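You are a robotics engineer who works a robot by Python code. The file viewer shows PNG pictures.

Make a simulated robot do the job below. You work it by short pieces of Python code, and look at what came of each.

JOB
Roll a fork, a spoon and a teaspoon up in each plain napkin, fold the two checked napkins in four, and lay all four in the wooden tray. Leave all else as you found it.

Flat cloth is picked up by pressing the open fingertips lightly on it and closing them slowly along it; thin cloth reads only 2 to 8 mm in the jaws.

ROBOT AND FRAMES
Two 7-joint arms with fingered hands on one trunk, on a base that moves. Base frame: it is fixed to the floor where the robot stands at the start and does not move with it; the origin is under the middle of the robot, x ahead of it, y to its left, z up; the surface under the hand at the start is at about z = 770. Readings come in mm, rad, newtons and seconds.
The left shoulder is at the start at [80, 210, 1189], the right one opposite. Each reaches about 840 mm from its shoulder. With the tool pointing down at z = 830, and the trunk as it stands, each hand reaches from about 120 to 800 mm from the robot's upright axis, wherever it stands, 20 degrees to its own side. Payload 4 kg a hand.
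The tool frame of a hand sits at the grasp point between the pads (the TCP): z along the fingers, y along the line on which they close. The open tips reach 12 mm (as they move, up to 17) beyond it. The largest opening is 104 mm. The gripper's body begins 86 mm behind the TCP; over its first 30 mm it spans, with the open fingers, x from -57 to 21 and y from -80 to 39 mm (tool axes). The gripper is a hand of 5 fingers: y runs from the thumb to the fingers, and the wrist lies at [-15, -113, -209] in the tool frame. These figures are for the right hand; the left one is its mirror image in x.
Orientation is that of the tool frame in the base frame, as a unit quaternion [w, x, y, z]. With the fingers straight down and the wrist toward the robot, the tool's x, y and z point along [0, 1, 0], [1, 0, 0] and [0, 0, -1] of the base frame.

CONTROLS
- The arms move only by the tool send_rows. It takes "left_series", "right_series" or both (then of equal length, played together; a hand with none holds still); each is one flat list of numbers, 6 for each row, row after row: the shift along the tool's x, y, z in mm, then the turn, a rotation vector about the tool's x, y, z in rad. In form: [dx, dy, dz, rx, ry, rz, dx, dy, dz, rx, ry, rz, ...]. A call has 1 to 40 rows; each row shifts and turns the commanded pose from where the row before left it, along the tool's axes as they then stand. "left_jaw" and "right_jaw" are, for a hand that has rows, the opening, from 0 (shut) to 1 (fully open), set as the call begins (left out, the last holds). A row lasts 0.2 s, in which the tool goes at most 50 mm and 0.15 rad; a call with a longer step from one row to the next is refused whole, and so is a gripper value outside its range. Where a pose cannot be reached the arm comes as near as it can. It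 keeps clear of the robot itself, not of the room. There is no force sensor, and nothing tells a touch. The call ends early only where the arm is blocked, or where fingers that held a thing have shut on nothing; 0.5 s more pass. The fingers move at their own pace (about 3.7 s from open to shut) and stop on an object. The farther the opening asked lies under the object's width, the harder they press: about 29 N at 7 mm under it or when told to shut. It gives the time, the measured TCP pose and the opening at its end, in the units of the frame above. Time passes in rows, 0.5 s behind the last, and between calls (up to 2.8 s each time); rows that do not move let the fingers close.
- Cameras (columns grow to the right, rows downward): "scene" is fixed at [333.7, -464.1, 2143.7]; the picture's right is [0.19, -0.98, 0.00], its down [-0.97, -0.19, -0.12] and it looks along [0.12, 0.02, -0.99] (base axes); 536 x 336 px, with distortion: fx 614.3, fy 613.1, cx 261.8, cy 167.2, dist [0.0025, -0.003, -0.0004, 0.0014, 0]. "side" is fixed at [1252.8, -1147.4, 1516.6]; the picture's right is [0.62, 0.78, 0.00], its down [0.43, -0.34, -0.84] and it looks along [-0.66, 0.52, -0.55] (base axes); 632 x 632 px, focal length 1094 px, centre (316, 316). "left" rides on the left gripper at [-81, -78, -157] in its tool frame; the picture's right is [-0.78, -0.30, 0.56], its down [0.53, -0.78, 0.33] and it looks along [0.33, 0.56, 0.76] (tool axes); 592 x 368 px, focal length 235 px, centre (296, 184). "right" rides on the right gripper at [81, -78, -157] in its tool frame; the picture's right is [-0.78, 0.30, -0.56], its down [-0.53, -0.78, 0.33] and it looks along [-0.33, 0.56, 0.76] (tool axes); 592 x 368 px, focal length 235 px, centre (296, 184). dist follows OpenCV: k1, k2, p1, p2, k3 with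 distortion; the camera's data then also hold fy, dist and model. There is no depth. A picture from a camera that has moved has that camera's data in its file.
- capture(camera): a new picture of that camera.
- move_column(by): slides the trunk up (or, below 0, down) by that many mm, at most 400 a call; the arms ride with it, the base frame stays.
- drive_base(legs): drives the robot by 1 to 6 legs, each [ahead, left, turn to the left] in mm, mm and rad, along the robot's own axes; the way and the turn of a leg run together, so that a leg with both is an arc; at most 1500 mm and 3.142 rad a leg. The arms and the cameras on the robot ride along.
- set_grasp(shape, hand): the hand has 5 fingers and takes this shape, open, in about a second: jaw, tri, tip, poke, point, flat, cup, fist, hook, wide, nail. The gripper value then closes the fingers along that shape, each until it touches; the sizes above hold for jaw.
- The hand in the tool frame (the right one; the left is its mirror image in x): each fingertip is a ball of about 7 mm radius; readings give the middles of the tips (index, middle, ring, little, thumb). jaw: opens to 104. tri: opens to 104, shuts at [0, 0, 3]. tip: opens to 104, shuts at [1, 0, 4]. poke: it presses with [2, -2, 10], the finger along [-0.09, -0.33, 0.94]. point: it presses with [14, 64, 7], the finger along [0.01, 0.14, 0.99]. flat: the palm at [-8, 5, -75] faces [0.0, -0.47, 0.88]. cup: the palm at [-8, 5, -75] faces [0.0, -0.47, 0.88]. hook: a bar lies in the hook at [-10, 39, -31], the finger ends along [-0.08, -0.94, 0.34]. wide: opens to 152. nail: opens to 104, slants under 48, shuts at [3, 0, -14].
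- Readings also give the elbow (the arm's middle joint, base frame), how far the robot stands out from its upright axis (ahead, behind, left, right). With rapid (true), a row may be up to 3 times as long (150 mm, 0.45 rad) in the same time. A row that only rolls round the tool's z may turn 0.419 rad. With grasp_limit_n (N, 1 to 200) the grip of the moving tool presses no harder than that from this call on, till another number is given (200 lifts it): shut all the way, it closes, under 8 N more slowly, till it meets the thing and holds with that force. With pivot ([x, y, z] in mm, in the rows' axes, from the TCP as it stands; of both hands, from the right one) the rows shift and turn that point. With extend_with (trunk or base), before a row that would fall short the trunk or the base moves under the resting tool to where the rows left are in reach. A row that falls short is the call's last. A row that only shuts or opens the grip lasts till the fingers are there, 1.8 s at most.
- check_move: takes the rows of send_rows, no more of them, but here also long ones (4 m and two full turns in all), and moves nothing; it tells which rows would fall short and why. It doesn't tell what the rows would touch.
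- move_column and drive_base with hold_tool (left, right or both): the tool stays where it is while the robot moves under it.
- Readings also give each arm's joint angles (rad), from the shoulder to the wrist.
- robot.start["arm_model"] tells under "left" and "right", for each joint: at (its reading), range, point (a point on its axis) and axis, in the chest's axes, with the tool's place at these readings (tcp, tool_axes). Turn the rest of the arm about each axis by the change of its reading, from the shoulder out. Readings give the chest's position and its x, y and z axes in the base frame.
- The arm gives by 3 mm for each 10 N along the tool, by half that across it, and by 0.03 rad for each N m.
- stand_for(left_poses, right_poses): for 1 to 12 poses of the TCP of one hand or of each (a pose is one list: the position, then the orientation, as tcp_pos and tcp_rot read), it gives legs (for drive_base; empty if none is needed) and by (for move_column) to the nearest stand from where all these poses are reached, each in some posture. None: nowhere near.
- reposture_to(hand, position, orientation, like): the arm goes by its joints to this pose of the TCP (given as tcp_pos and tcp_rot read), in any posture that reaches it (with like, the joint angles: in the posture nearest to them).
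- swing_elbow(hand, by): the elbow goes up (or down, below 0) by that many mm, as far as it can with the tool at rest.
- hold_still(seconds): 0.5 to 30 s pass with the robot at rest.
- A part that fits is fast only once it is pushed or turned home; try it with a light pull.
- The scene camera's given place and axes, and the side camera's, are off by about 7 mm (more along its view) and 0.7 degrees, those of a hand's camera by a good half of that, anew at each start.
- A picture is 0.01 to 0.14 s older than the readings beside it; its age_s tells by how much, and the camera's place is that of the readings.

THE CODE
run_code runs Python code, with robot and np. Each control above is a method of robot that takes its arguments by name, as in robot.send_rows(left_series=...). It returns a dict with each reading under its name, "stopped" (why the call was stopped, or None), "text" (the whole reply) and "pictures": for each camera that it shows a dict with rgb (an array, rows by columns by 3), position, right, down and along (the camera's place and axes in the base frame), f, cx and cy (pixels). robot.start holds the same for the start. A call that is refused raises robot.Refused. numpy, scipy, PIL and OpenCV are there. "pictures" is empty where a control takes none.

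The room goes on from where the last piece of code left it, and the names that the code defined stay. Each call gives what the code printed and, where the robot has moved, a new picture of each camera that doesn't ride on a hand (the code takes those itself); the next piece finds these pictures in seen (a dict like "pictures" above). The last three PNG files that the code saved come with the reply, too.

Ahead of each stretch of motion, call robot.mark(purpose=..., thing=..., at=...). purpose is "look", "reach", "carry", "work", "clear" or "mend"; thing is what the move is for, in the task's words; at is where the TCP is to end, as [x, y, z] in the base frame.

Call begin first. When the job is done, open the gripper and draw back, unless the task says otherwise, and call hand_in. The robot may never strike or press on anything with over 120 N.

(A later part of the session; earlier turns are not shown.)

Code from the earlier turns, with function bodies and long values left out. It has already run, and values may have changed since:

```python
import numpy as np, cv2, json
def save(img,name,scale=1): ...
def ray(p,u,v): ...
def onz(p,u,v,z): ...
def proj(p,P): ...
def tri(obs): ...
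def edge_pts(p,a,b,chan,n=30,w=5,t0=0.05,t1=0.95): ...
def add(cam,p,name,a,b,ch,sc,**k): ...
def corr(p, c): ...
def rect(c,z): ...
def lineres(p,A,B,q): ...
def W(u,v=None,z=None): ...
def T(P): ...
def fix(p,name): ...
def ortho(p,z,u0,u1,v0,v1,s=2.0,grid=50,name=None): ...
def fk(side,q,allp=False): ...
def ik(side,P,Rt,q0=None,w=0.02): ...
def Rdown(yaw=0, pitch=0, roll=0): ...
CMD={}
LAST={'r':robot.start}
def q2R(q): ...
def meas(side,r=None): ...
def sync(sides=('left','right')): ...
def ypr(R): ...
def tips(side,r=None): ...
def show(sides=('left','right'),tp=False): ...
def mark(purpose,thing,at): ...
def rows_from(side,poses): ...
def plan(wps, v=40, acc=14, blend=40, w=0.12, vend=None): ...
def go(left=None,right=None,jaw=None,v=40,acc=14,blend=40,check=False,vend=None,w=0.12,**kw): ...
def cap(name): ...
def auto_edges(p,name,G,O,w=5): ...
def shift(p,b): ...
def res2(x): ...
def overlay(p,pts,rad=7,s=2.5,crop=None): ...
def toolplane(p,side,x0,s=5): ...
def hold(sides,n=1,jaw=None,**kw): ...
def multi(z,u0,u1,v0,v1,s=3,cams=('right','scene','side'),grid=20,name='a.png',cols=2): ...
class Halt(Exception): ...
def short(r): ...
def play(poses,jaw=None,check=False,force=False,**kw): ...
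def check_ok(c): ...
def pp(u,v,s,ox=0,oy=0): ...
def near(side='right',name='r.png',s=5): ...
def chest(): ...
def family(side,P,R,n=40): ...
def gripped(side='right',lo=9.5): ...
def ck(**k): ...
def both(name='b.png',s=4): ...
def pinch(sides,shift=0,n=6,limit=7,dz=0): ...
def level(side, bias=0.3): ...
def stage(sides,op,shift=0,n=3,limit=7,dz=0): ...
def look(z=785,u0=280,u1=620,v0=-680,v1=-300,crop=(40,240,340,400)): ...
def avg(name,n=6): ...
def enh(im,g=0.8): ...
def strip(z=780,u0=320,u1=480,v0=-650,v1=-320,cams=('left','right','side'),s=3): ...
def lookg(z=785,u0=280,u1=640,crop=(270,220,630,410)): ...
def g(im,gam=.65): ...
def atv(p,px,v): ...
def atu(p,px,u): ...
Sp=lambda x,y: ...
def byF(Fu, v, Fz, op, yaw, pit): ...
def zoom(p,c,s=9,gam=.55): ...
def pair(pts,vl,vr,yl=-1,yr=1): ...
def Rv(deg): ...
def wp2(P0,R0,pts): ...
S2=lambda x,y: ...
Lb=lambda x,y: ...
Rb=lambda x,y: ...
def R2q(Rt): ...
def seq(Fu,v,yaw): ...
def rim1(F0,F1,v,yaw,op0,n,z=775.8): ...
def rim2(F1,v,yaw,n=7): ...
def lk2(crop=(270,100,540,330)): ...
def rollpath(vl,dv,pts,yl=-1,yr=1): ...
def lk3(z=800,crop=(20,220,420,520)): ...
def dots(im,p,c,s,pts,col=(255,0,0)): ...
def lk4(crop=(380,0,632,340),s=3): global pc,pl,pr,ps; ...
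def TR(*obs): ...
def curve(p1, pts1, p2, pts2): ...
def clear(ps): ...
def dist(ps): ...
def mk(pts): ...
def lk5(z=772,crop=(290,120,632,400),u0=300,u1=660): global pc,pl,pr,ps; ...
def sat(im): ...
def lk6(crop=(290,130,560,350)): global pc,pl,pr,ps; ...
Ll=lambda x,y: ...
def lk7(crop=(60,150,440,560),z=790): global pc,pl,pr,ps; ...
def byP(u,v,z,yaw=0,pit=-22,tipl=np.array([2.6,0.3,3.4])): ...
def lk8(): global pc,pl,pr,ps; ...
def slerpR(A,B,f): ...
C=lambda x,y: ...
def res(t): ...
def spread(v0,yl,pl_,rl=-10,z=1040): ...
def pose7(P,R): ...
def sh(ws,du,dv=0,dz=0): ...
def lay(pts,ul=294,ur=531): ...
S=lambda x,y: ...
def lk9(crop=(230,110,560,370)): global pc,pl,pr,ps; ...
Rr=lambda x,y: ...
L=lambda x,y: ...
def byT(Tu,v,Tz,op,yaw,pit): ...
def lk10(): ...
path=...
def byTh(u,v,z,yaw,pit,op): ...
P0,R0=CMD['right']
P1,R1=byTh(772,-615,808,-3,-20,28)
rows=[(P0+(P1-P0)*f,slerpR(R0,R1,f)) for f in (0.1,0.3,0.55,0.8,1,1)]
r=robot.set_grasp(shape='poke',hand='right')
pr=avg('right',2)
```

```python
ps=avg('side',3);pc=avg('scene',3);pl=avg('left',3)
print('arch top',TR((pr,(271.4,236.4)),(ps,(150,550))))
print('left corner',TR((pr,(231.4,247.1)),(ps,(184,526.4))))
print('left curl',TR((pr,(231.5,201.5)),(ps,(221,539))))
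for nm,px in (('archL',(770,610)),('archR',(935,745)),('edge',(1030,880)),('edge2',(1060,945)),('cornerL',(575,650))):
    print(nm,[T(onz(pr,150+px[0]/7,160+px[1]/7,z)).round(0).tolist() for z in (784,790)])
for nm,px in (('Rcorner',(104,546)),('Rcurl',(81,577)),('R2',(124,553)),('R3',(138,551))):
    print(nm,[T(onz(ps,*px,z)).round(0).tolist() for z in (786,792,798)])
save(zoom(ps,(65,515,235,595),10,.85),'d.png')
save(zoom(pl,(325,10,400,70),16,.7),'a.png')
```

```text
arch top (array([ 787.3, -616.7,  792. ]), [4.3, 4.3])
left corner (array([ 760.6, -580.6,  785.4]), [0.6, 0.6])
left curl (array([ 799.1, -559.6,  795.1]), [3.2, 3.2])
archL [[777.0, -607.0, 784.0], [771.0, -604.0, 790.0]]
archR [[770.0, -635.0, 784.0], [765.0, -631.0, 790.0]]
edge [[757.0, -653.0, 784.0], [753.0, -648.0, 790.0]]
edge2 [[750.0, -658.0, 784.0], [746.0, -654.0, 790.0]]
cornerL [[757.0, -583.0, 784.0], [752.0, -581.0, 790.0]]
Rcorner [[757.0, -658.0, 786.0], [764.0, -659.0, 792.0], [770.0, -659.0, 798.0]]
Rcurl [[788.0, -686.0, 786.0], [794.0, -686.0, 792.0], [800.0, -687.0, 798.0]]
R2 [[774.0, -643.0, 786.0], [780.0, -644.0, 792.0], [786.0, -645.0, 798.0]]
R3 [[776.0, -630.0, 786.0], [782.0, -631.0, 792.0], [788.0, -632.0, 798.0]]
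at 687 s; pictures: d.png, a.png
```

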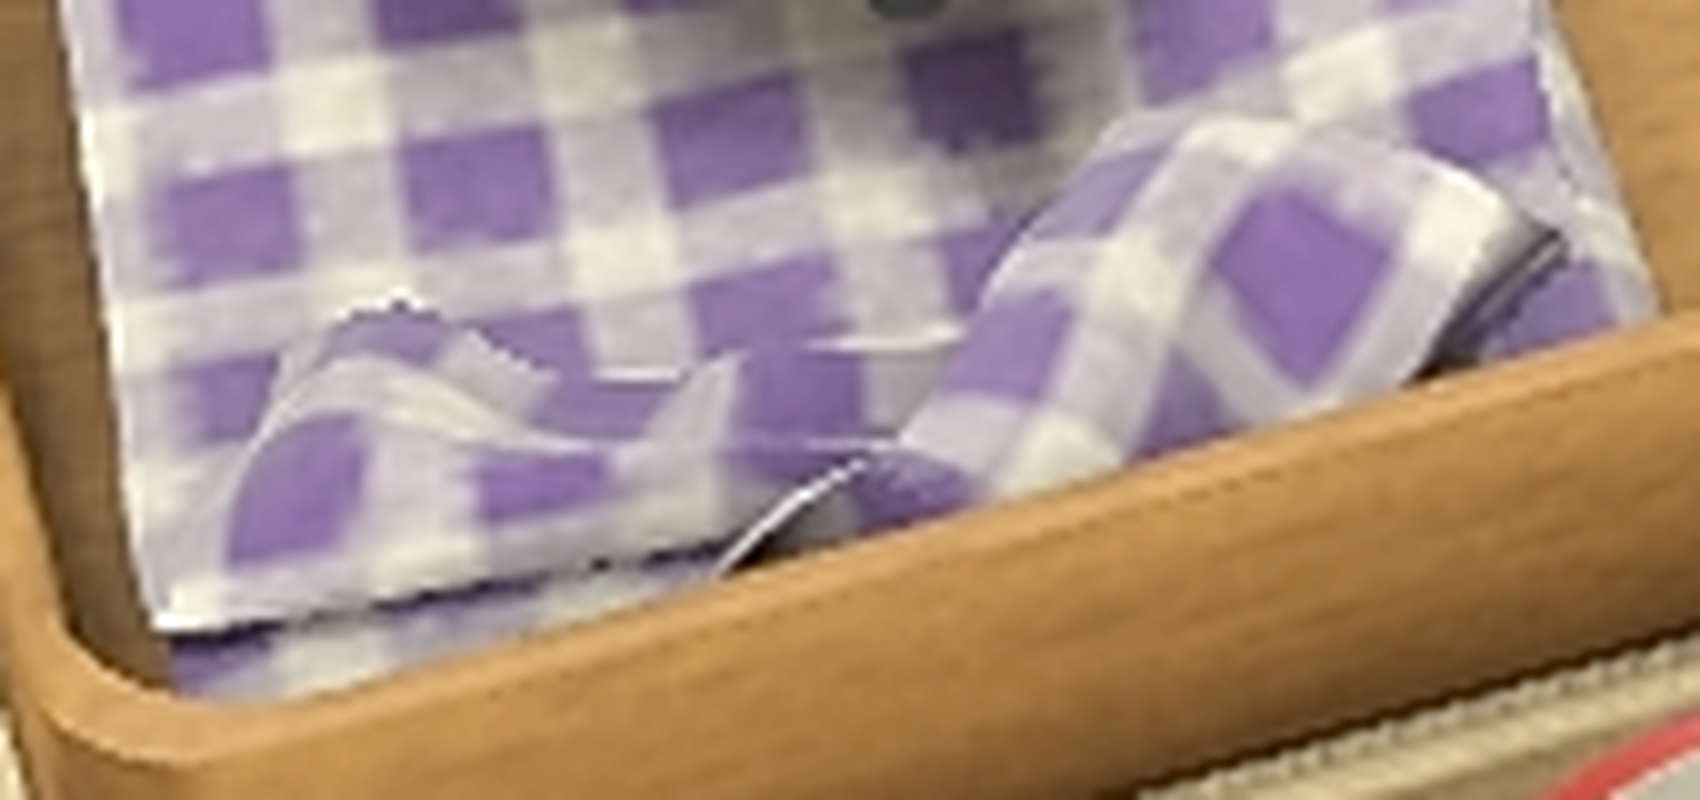

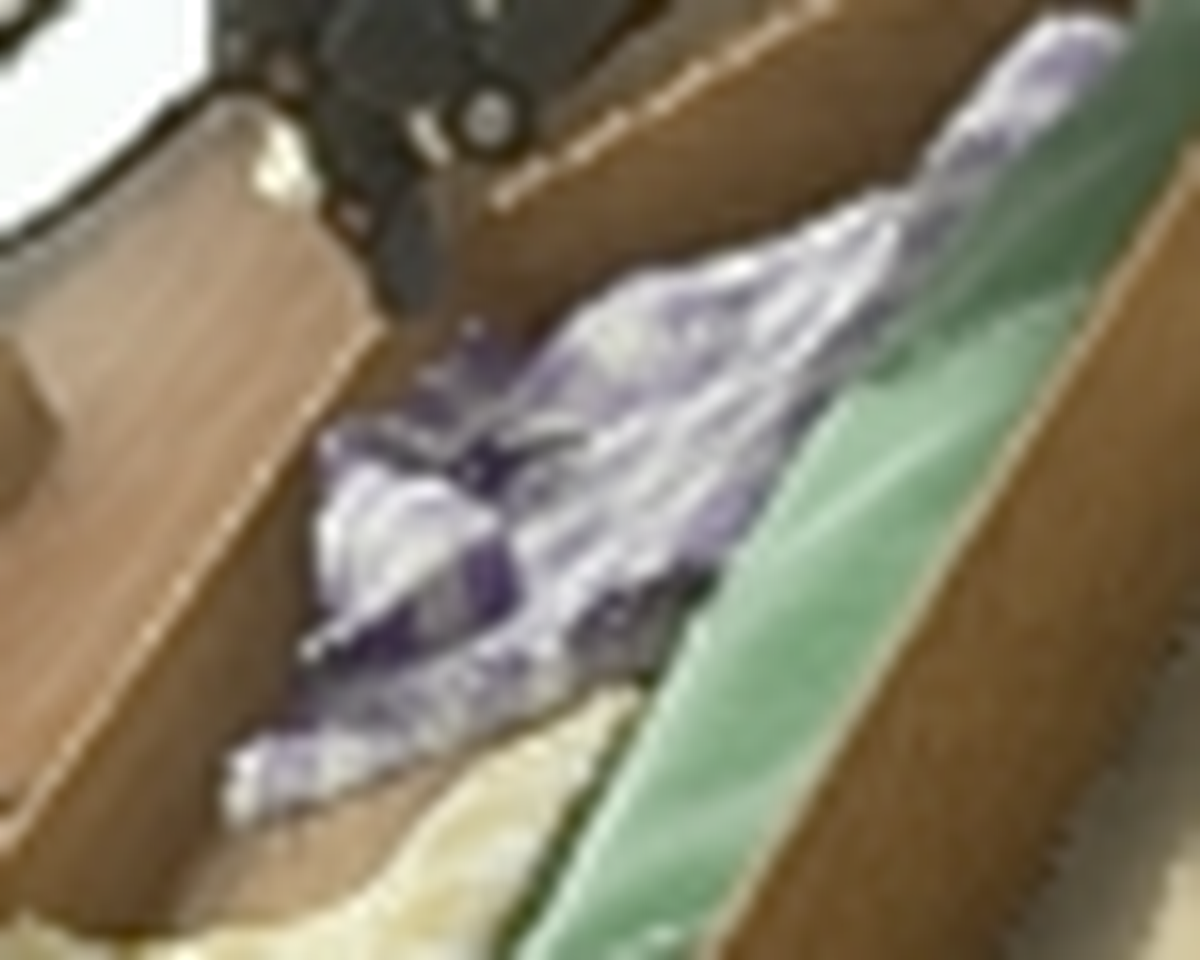

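```python
TL=np.array([2.0,5.6,5.2])
def pk(u,v,z,yaw=0,pit=-28): return byP(u,v,z,yaw,pit,TL)
path=[pk(757,-620,800),pk(761,-620,790.5),pk(782,-617,790.5),pk(799,-600,792),pk(808,-578,795),pk(811,-558,799)]
print(ck(right=path,v=9,acc=4,blend=8))
mark('work','corners of the purple checked napkin',path[-1][0])
go(right=path,v=9,acc=4,blend=8)
show(['right'],True)
def lk11():
    global pl,pr,ps,pc
    pl=avg('left',2);pr=avg('right',2);ps=avg('side',2);pc=avg('scene',2)
    ortho(pc,790,660,860,-710,-510,4,name='a.png',grid=20)
    save(np.hstack([zoom(pr,(150,168,350,368),5,.65),zoom(pl,(320,0,400,100),10,.7)]),'b.png')
    save(zoom(ps,(50,450,260,605),7,.85),'d.png')
lk11()
```

```text
(17, ['every row is in reach'])
t 690.3 stopped None chest [  23. -320. 1189.]
  right [ 803.9 -560.1  800.6] [  0.1 -28.1  -0.3] err [ 0.3 -0.1 -0.4] [ 0.1 -0.1 -0.3] open 0.0 q [ 0.03  0.82  0.21  0.57  0.31 -0.27 -0.52]
    tool tips [[1.4, 1.4, 3.5], [-8.8, -3.6, -47.2], [-25.5, -7.0, -54.3], [-37.0, -7.9, -61.9], [5.9, -3.2, -40.0]]
    tips [[806.8, -558.7, 798.2], [778.4, -568.7, 840.6], [772.1, -585.4, 845.3], [767.7, -596.8, 851.6], [782.2, -554.0, 834.3]]
at 691 s; pictures: scene, side, a.png, b.png, d.png
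```

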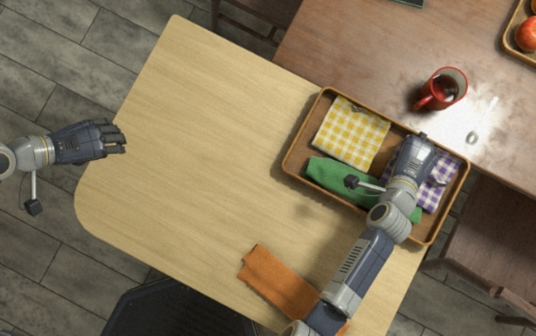

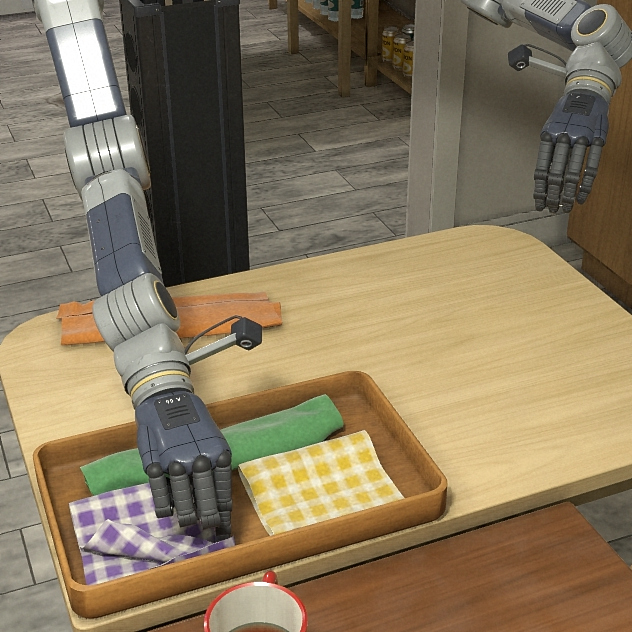

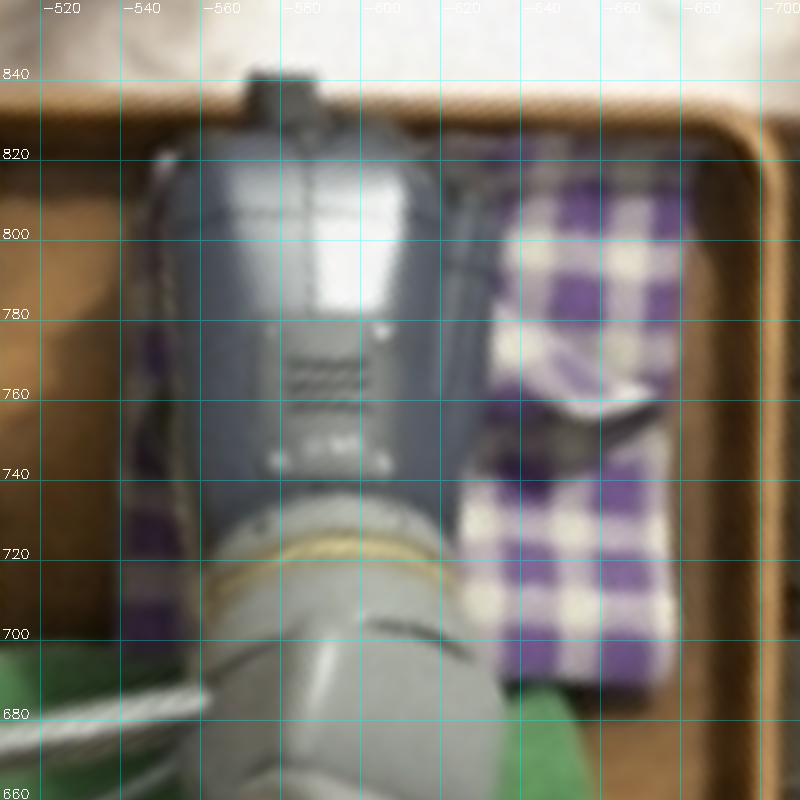

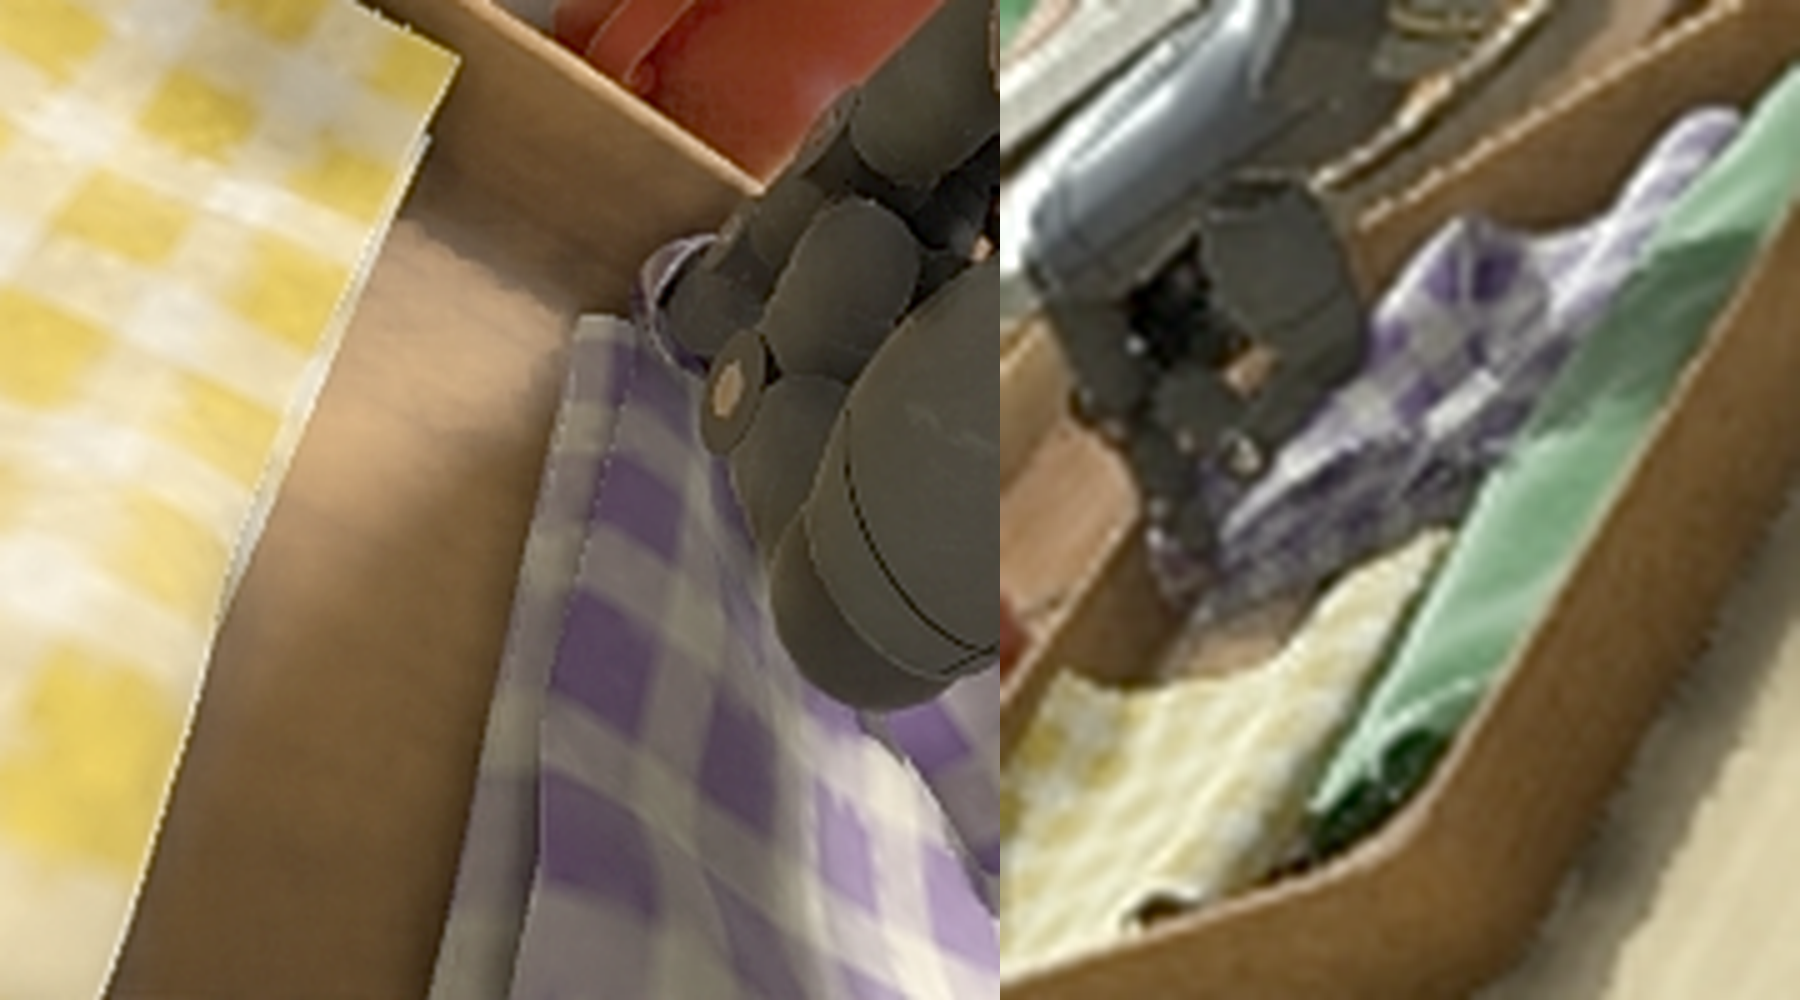

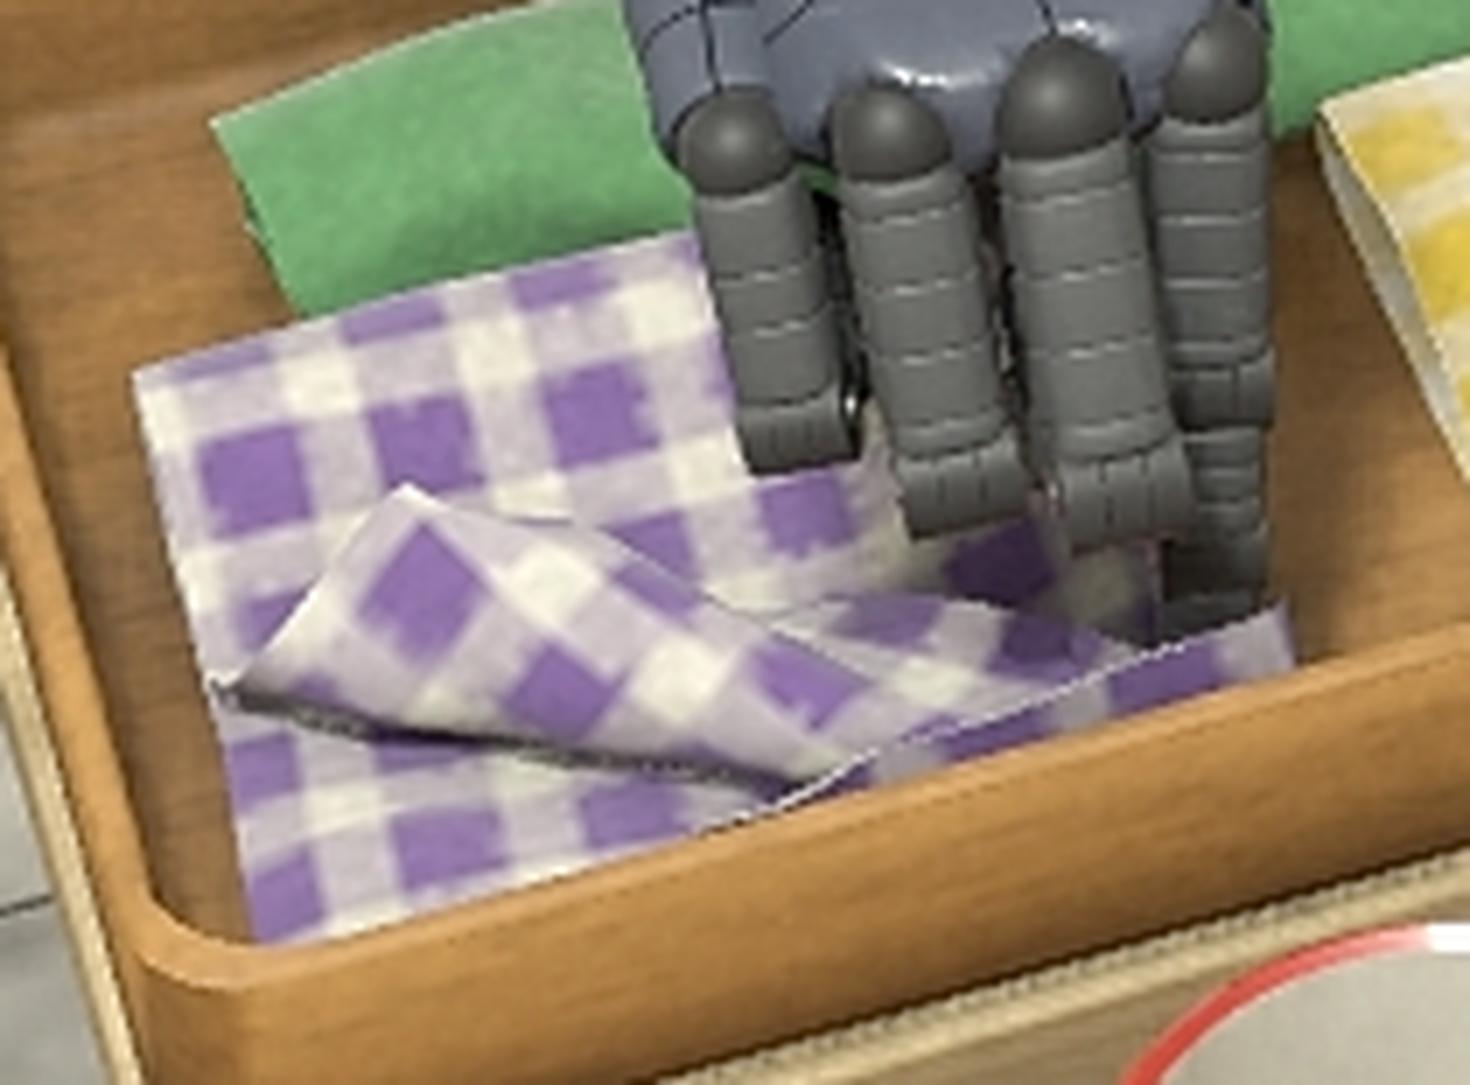

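```python
TL=np.array([1.4,1.4,3.5])
path=[pk(812.5,-556,797),pk(804,-558,803),pk(780,-570,818),pk(745,-590,822)]
print(ck(right=path,v=10,acc=4,blend=3))
mark('work','corners of the purple checked napkin',path[0][0])
go(right=path[:1],v=4,acc=4)
mark('reach','corners of the purple checked napkin',path[-1][0])
go(right=path[1:],v=14,acc=5,blend=10)
show(['right'],True)
lk11()
```

```text
(11, ['every row is in reach'])
t 693.6 stopped None chest [  23. -320. 1189.]
  right [ 742.1 -591.9  824.1] [  0.  -28.2  -0.3] err [-0.  -0.5 -0.3] [ 0.  -0.2 -0.3] open 0.0 q [ 0.06  0.58  0.22  1.03  0.33 -0.51 -0.5 ]
    tool tips [[1.4, 1.4, 3.5], [-8.8, -3.6, -47.2], [-25.5, -7.0, -54.3], [-37.0, -7.9, -61.9], [5.9, -3.2, -40.0]]
    tips [[745.0, -590.5, 821.7], [716.6, -600.5, 864.1], [710.3, -617.2, 868.8], [705.9, -628.6, 875.1], [720.4, -585.8, 857.8]]
at 694 s; pictures: scene, side, a.png, b.png, d.png
```

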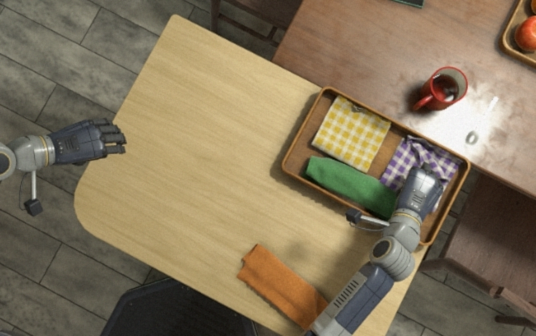

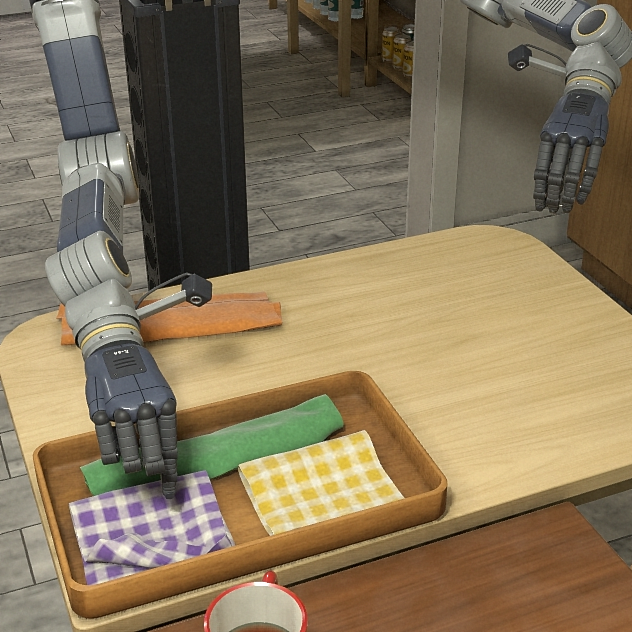

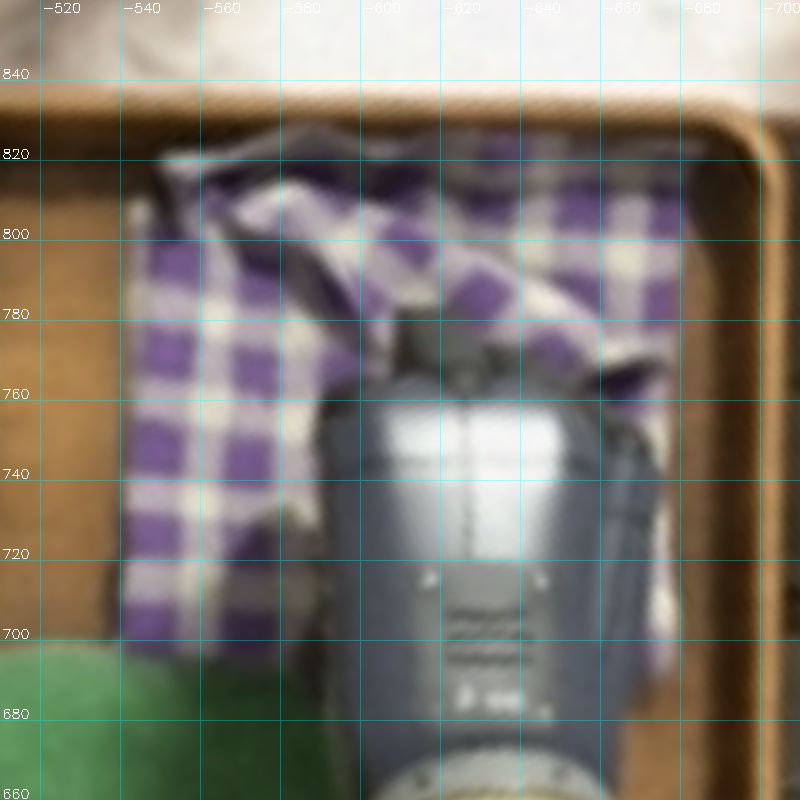

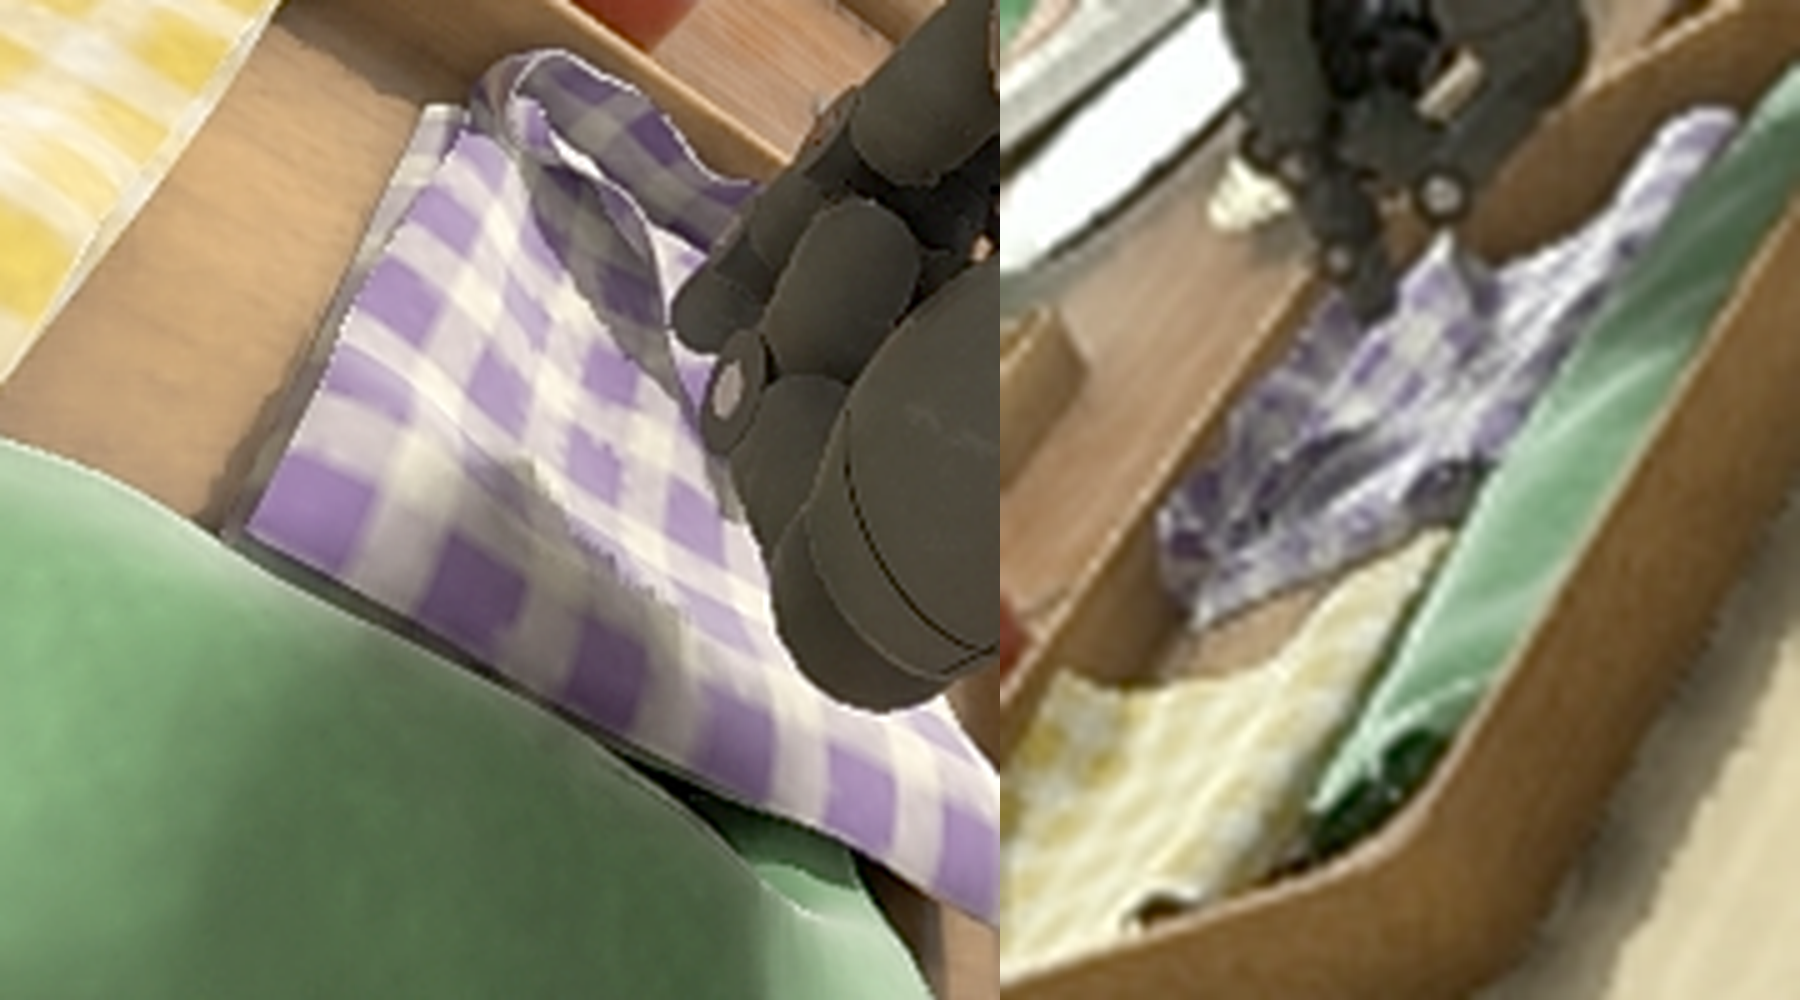

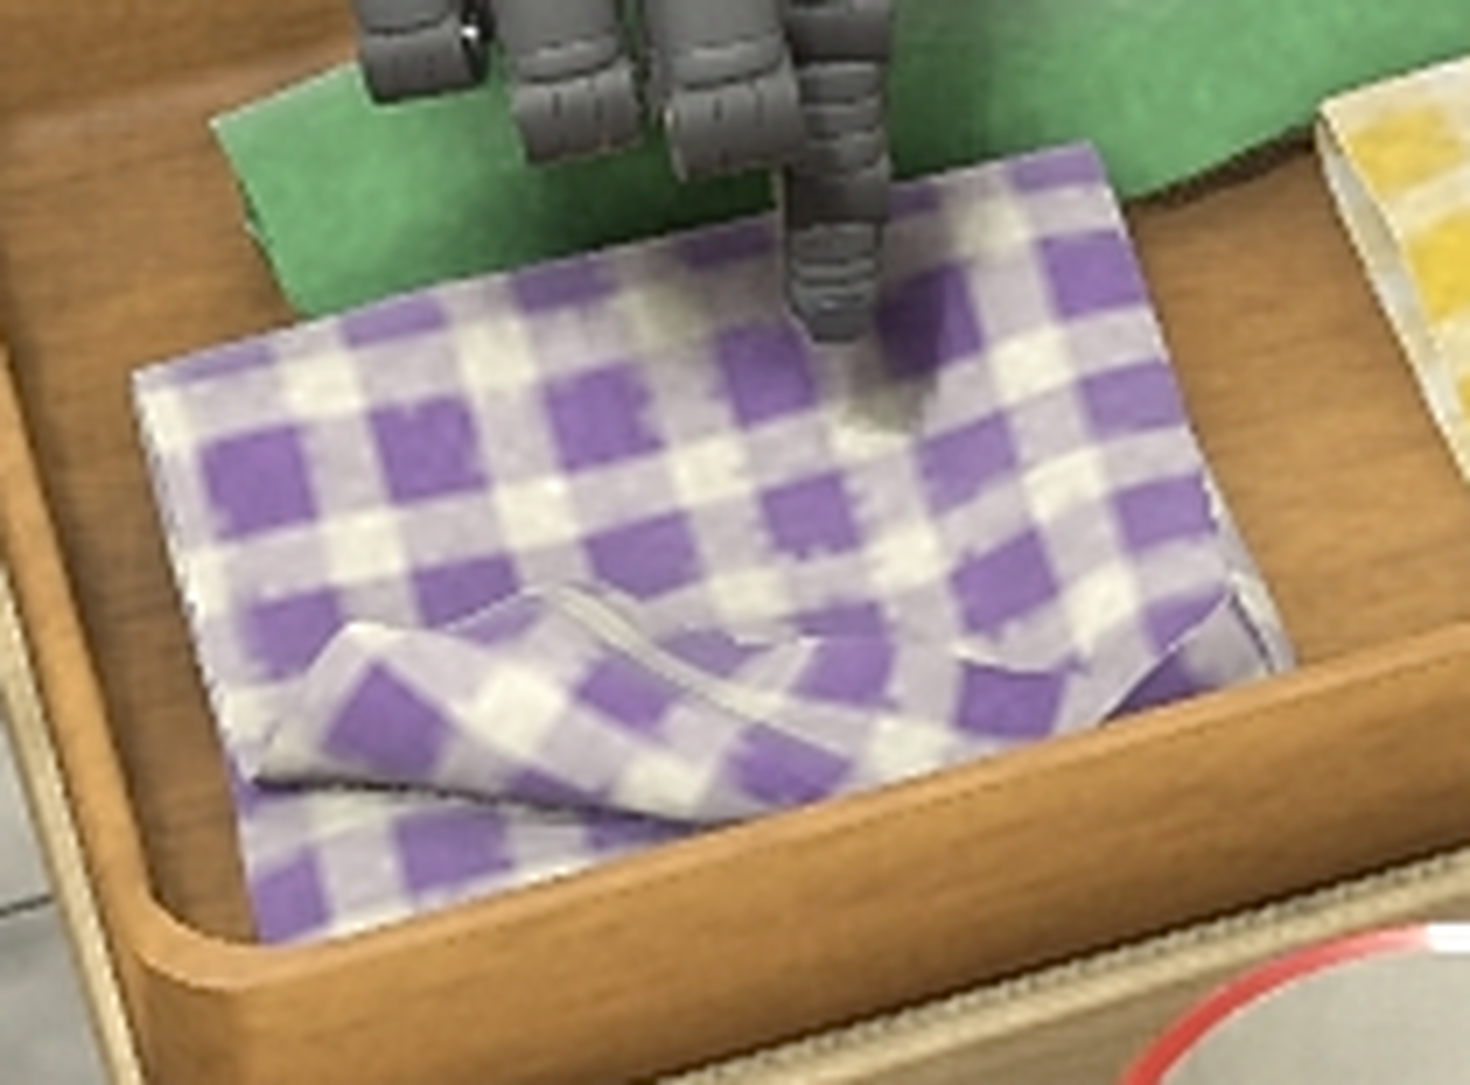

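```python
print('corner',TR((pl,(364.5,23.5)),(ps,(100,539.3))))
for px in ((530,140),(600,170),(640,210),(660,290),(680,390),(700,440),(740,520)):
    print(px,[T(onz(pr,150+px[0]/5,168+px[1]/5,z)).round(0).tolist() for z in (784,792,800)])
for px in ((260,775),(350,625),(440,630),(550,590),(680,630),(740,645),(800,640),(900,645),(960,660),(1080,670)):
    print(px,[T(onz(ps,50+px[0]/7,450+px[1]/7,z)).round(0).tolist() for z in (784,792,800,808)])
save(zoom(pl,(325,10,400,70),16,.7),'a.png')
```

```text
corner (array([ 764.2, -661.4,  802.1]), [0.1, 0.1])
(530, 140) [[815.0, -568.0, 784.0], [803.0, -564.0, 792.0], [791.0, -561.0, 800.0]]
(600, 170) [[820.0, -586.0, 784.0], [808.0, -582.0, 792.0], [796.0, -577.0, 800.0]]
(640, 210) [[815.0, -598.0, 784.0], [803.0, -593.0, 792.0], [791.0, -588.0, 800.0]]
(660, 290) [[793.0, -605.0, 784.0], [782.0, -600.0, 792.0], [771.0, -594.0, 800.0]]
(680, 390) [[768.0, -612.0, 784.0], [759.0, -606.0, 792.0], [750.0, -600.0, 800.0]]
(700, 440) [[759.0, -617.0, 784.0], [750.0, -611.0, 792.0], [741.0, -605.0, 800.0]]
(740, 520) [[745.0, -627.0, 784.0], [737.0, -621.0, 792.0], [729.0, -614.0, 800.0]]
(260, 775) [[768.0, -676.0, 784.0], [776.0, -677.0, 792.0], [785.0, -678.0, 800.0], [793.0, -679.0, 808.0]]
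(350, 625) [[745.0, -659.0, 784.0], [754.0, -660.0, 792.0], [762.0, -661.0, 800.0], [771.0, -662.0, 808.0]]
(440, 630) [[751.0, -648.0, 784.0], [759.0, -649.0, 792.0], [768.0, -650.0, 800.0], [776.0, -651.0, 808.0]]
(550, 590) [[749.0, -632.0, 784.0], [757.0, -634.0, 792.0], [766.0, -635.0, 800.0], [774.0, -636.0, 808.0]]
(680, 630) [[763.0, -618.0, 784.0], [771.0, -620.0, 792.0], [780.0, -621.0, 800.0], [788.0, -623.0, 808.0]]
(740, 645) [[769.0, -611.0, 784.0], [777.0, -613.0, 792.0], [785.0, -614.0, 800.0], [794.0, -616.0, 808.0]]
(800, 640) [[771.0, -604.0, 784.0], [779.0, -605.0, 792.0], [788.0, -607.0, 800.0], [796.0, -609.0, 808.0]]
(900, 645) [[777.0, -592.0, 784.0], [785.0, -593.0, 792.0], [794.0, -595.0, 800.0], [802.0, -597.0, 808.0]]
(960, 660) [[783.0, -585.0, 784.0], [791.0, -587.0, 792.0], [799.0, -589.0, 800.0], [807.0, -590.0, 808.0]]
(1080, 670) [[791.0, -571.0, 784.0], [799.0, -573.0, 792.0], [807.0, -575.0, 800.0], [815.0, -577.0, 808.0]]
at 694 s; pictures: a.png
```

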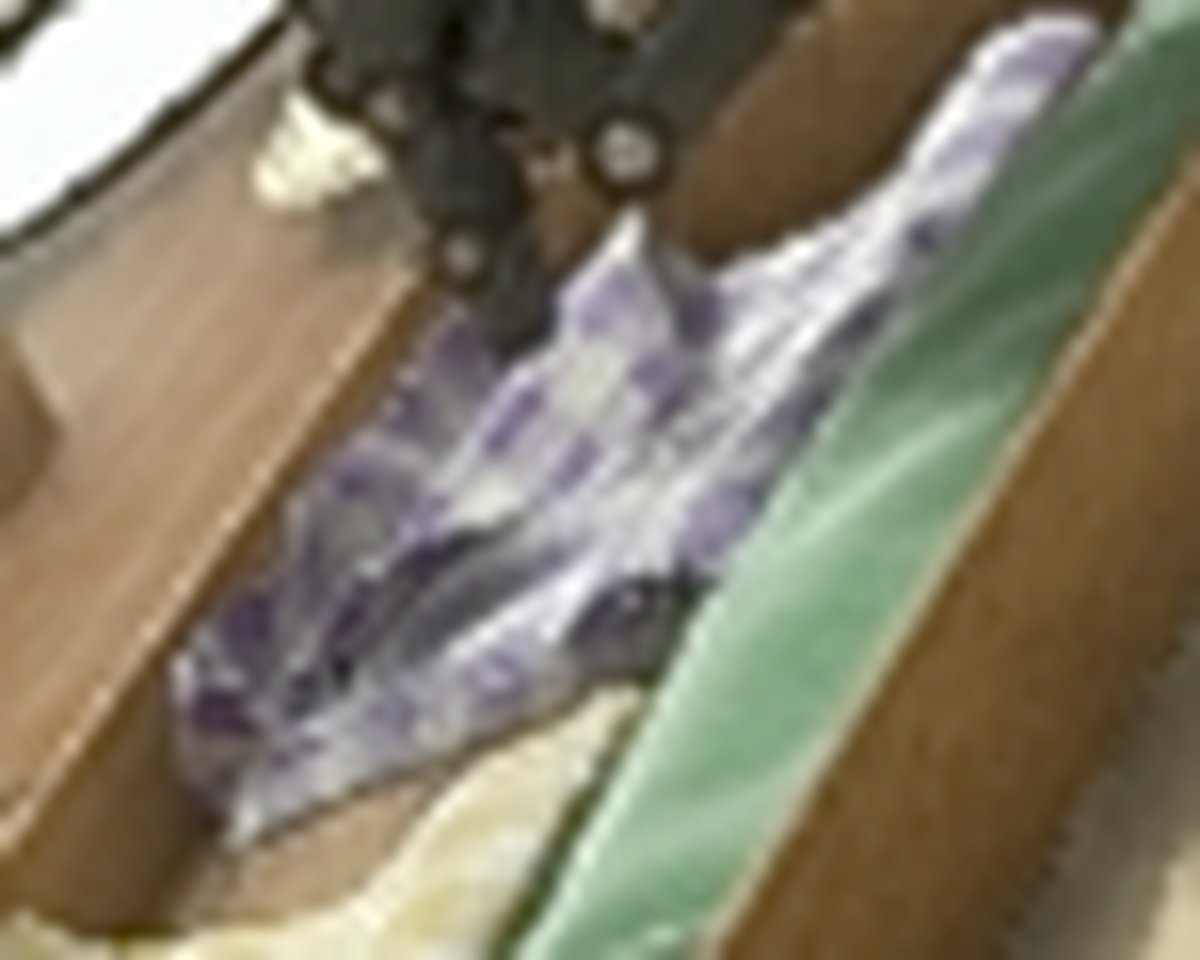

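```python
path=[pk(770,-578,800),pk(781,-581,792.5),pk(799,-591,792.5),pk(810,-611,793),pk(810.5,-645,793),pk(809,-670,793)]
print(ck(right=path,v=9,acc=4,blend=8))
mark('work','corners of the purple checked napkin',path[-1][0])
go(right=path,v=9,acc=4,blend=8)
show(['right'],True)
lk11()
```

```text
(18, ['every row is in reach'])
t 698.2 stopped None chest [  23. -320. 1189.]
  right [ 806.  -671.3  795. ] [  0.  -28.1  -0.2] err [-0.1  0.1 -0.4] [ 0.  -0.1 -0.2] open 0.0 q [ 0.29  0.97  0.1   0.29  1.05 -0.31 -1.26]
    tool tips [[1.4, 1.4, 3.5], [-8.8, -3.6, -47.2], [-25.5, -7.0, -54.3], [-37.0, -7.9, -61.9], [5.9, -3.2, -40.0]]
    tips [[808.9, -669.9, 792.6], [780.6, -680.0, 835.0], [774.3, -696.6, 839.7], [769.9, -708.1, 846.0], [784.4, -665.3, 828.8]]
at 698 s; pictures: scene, side, a.png, b.png, d.png
```

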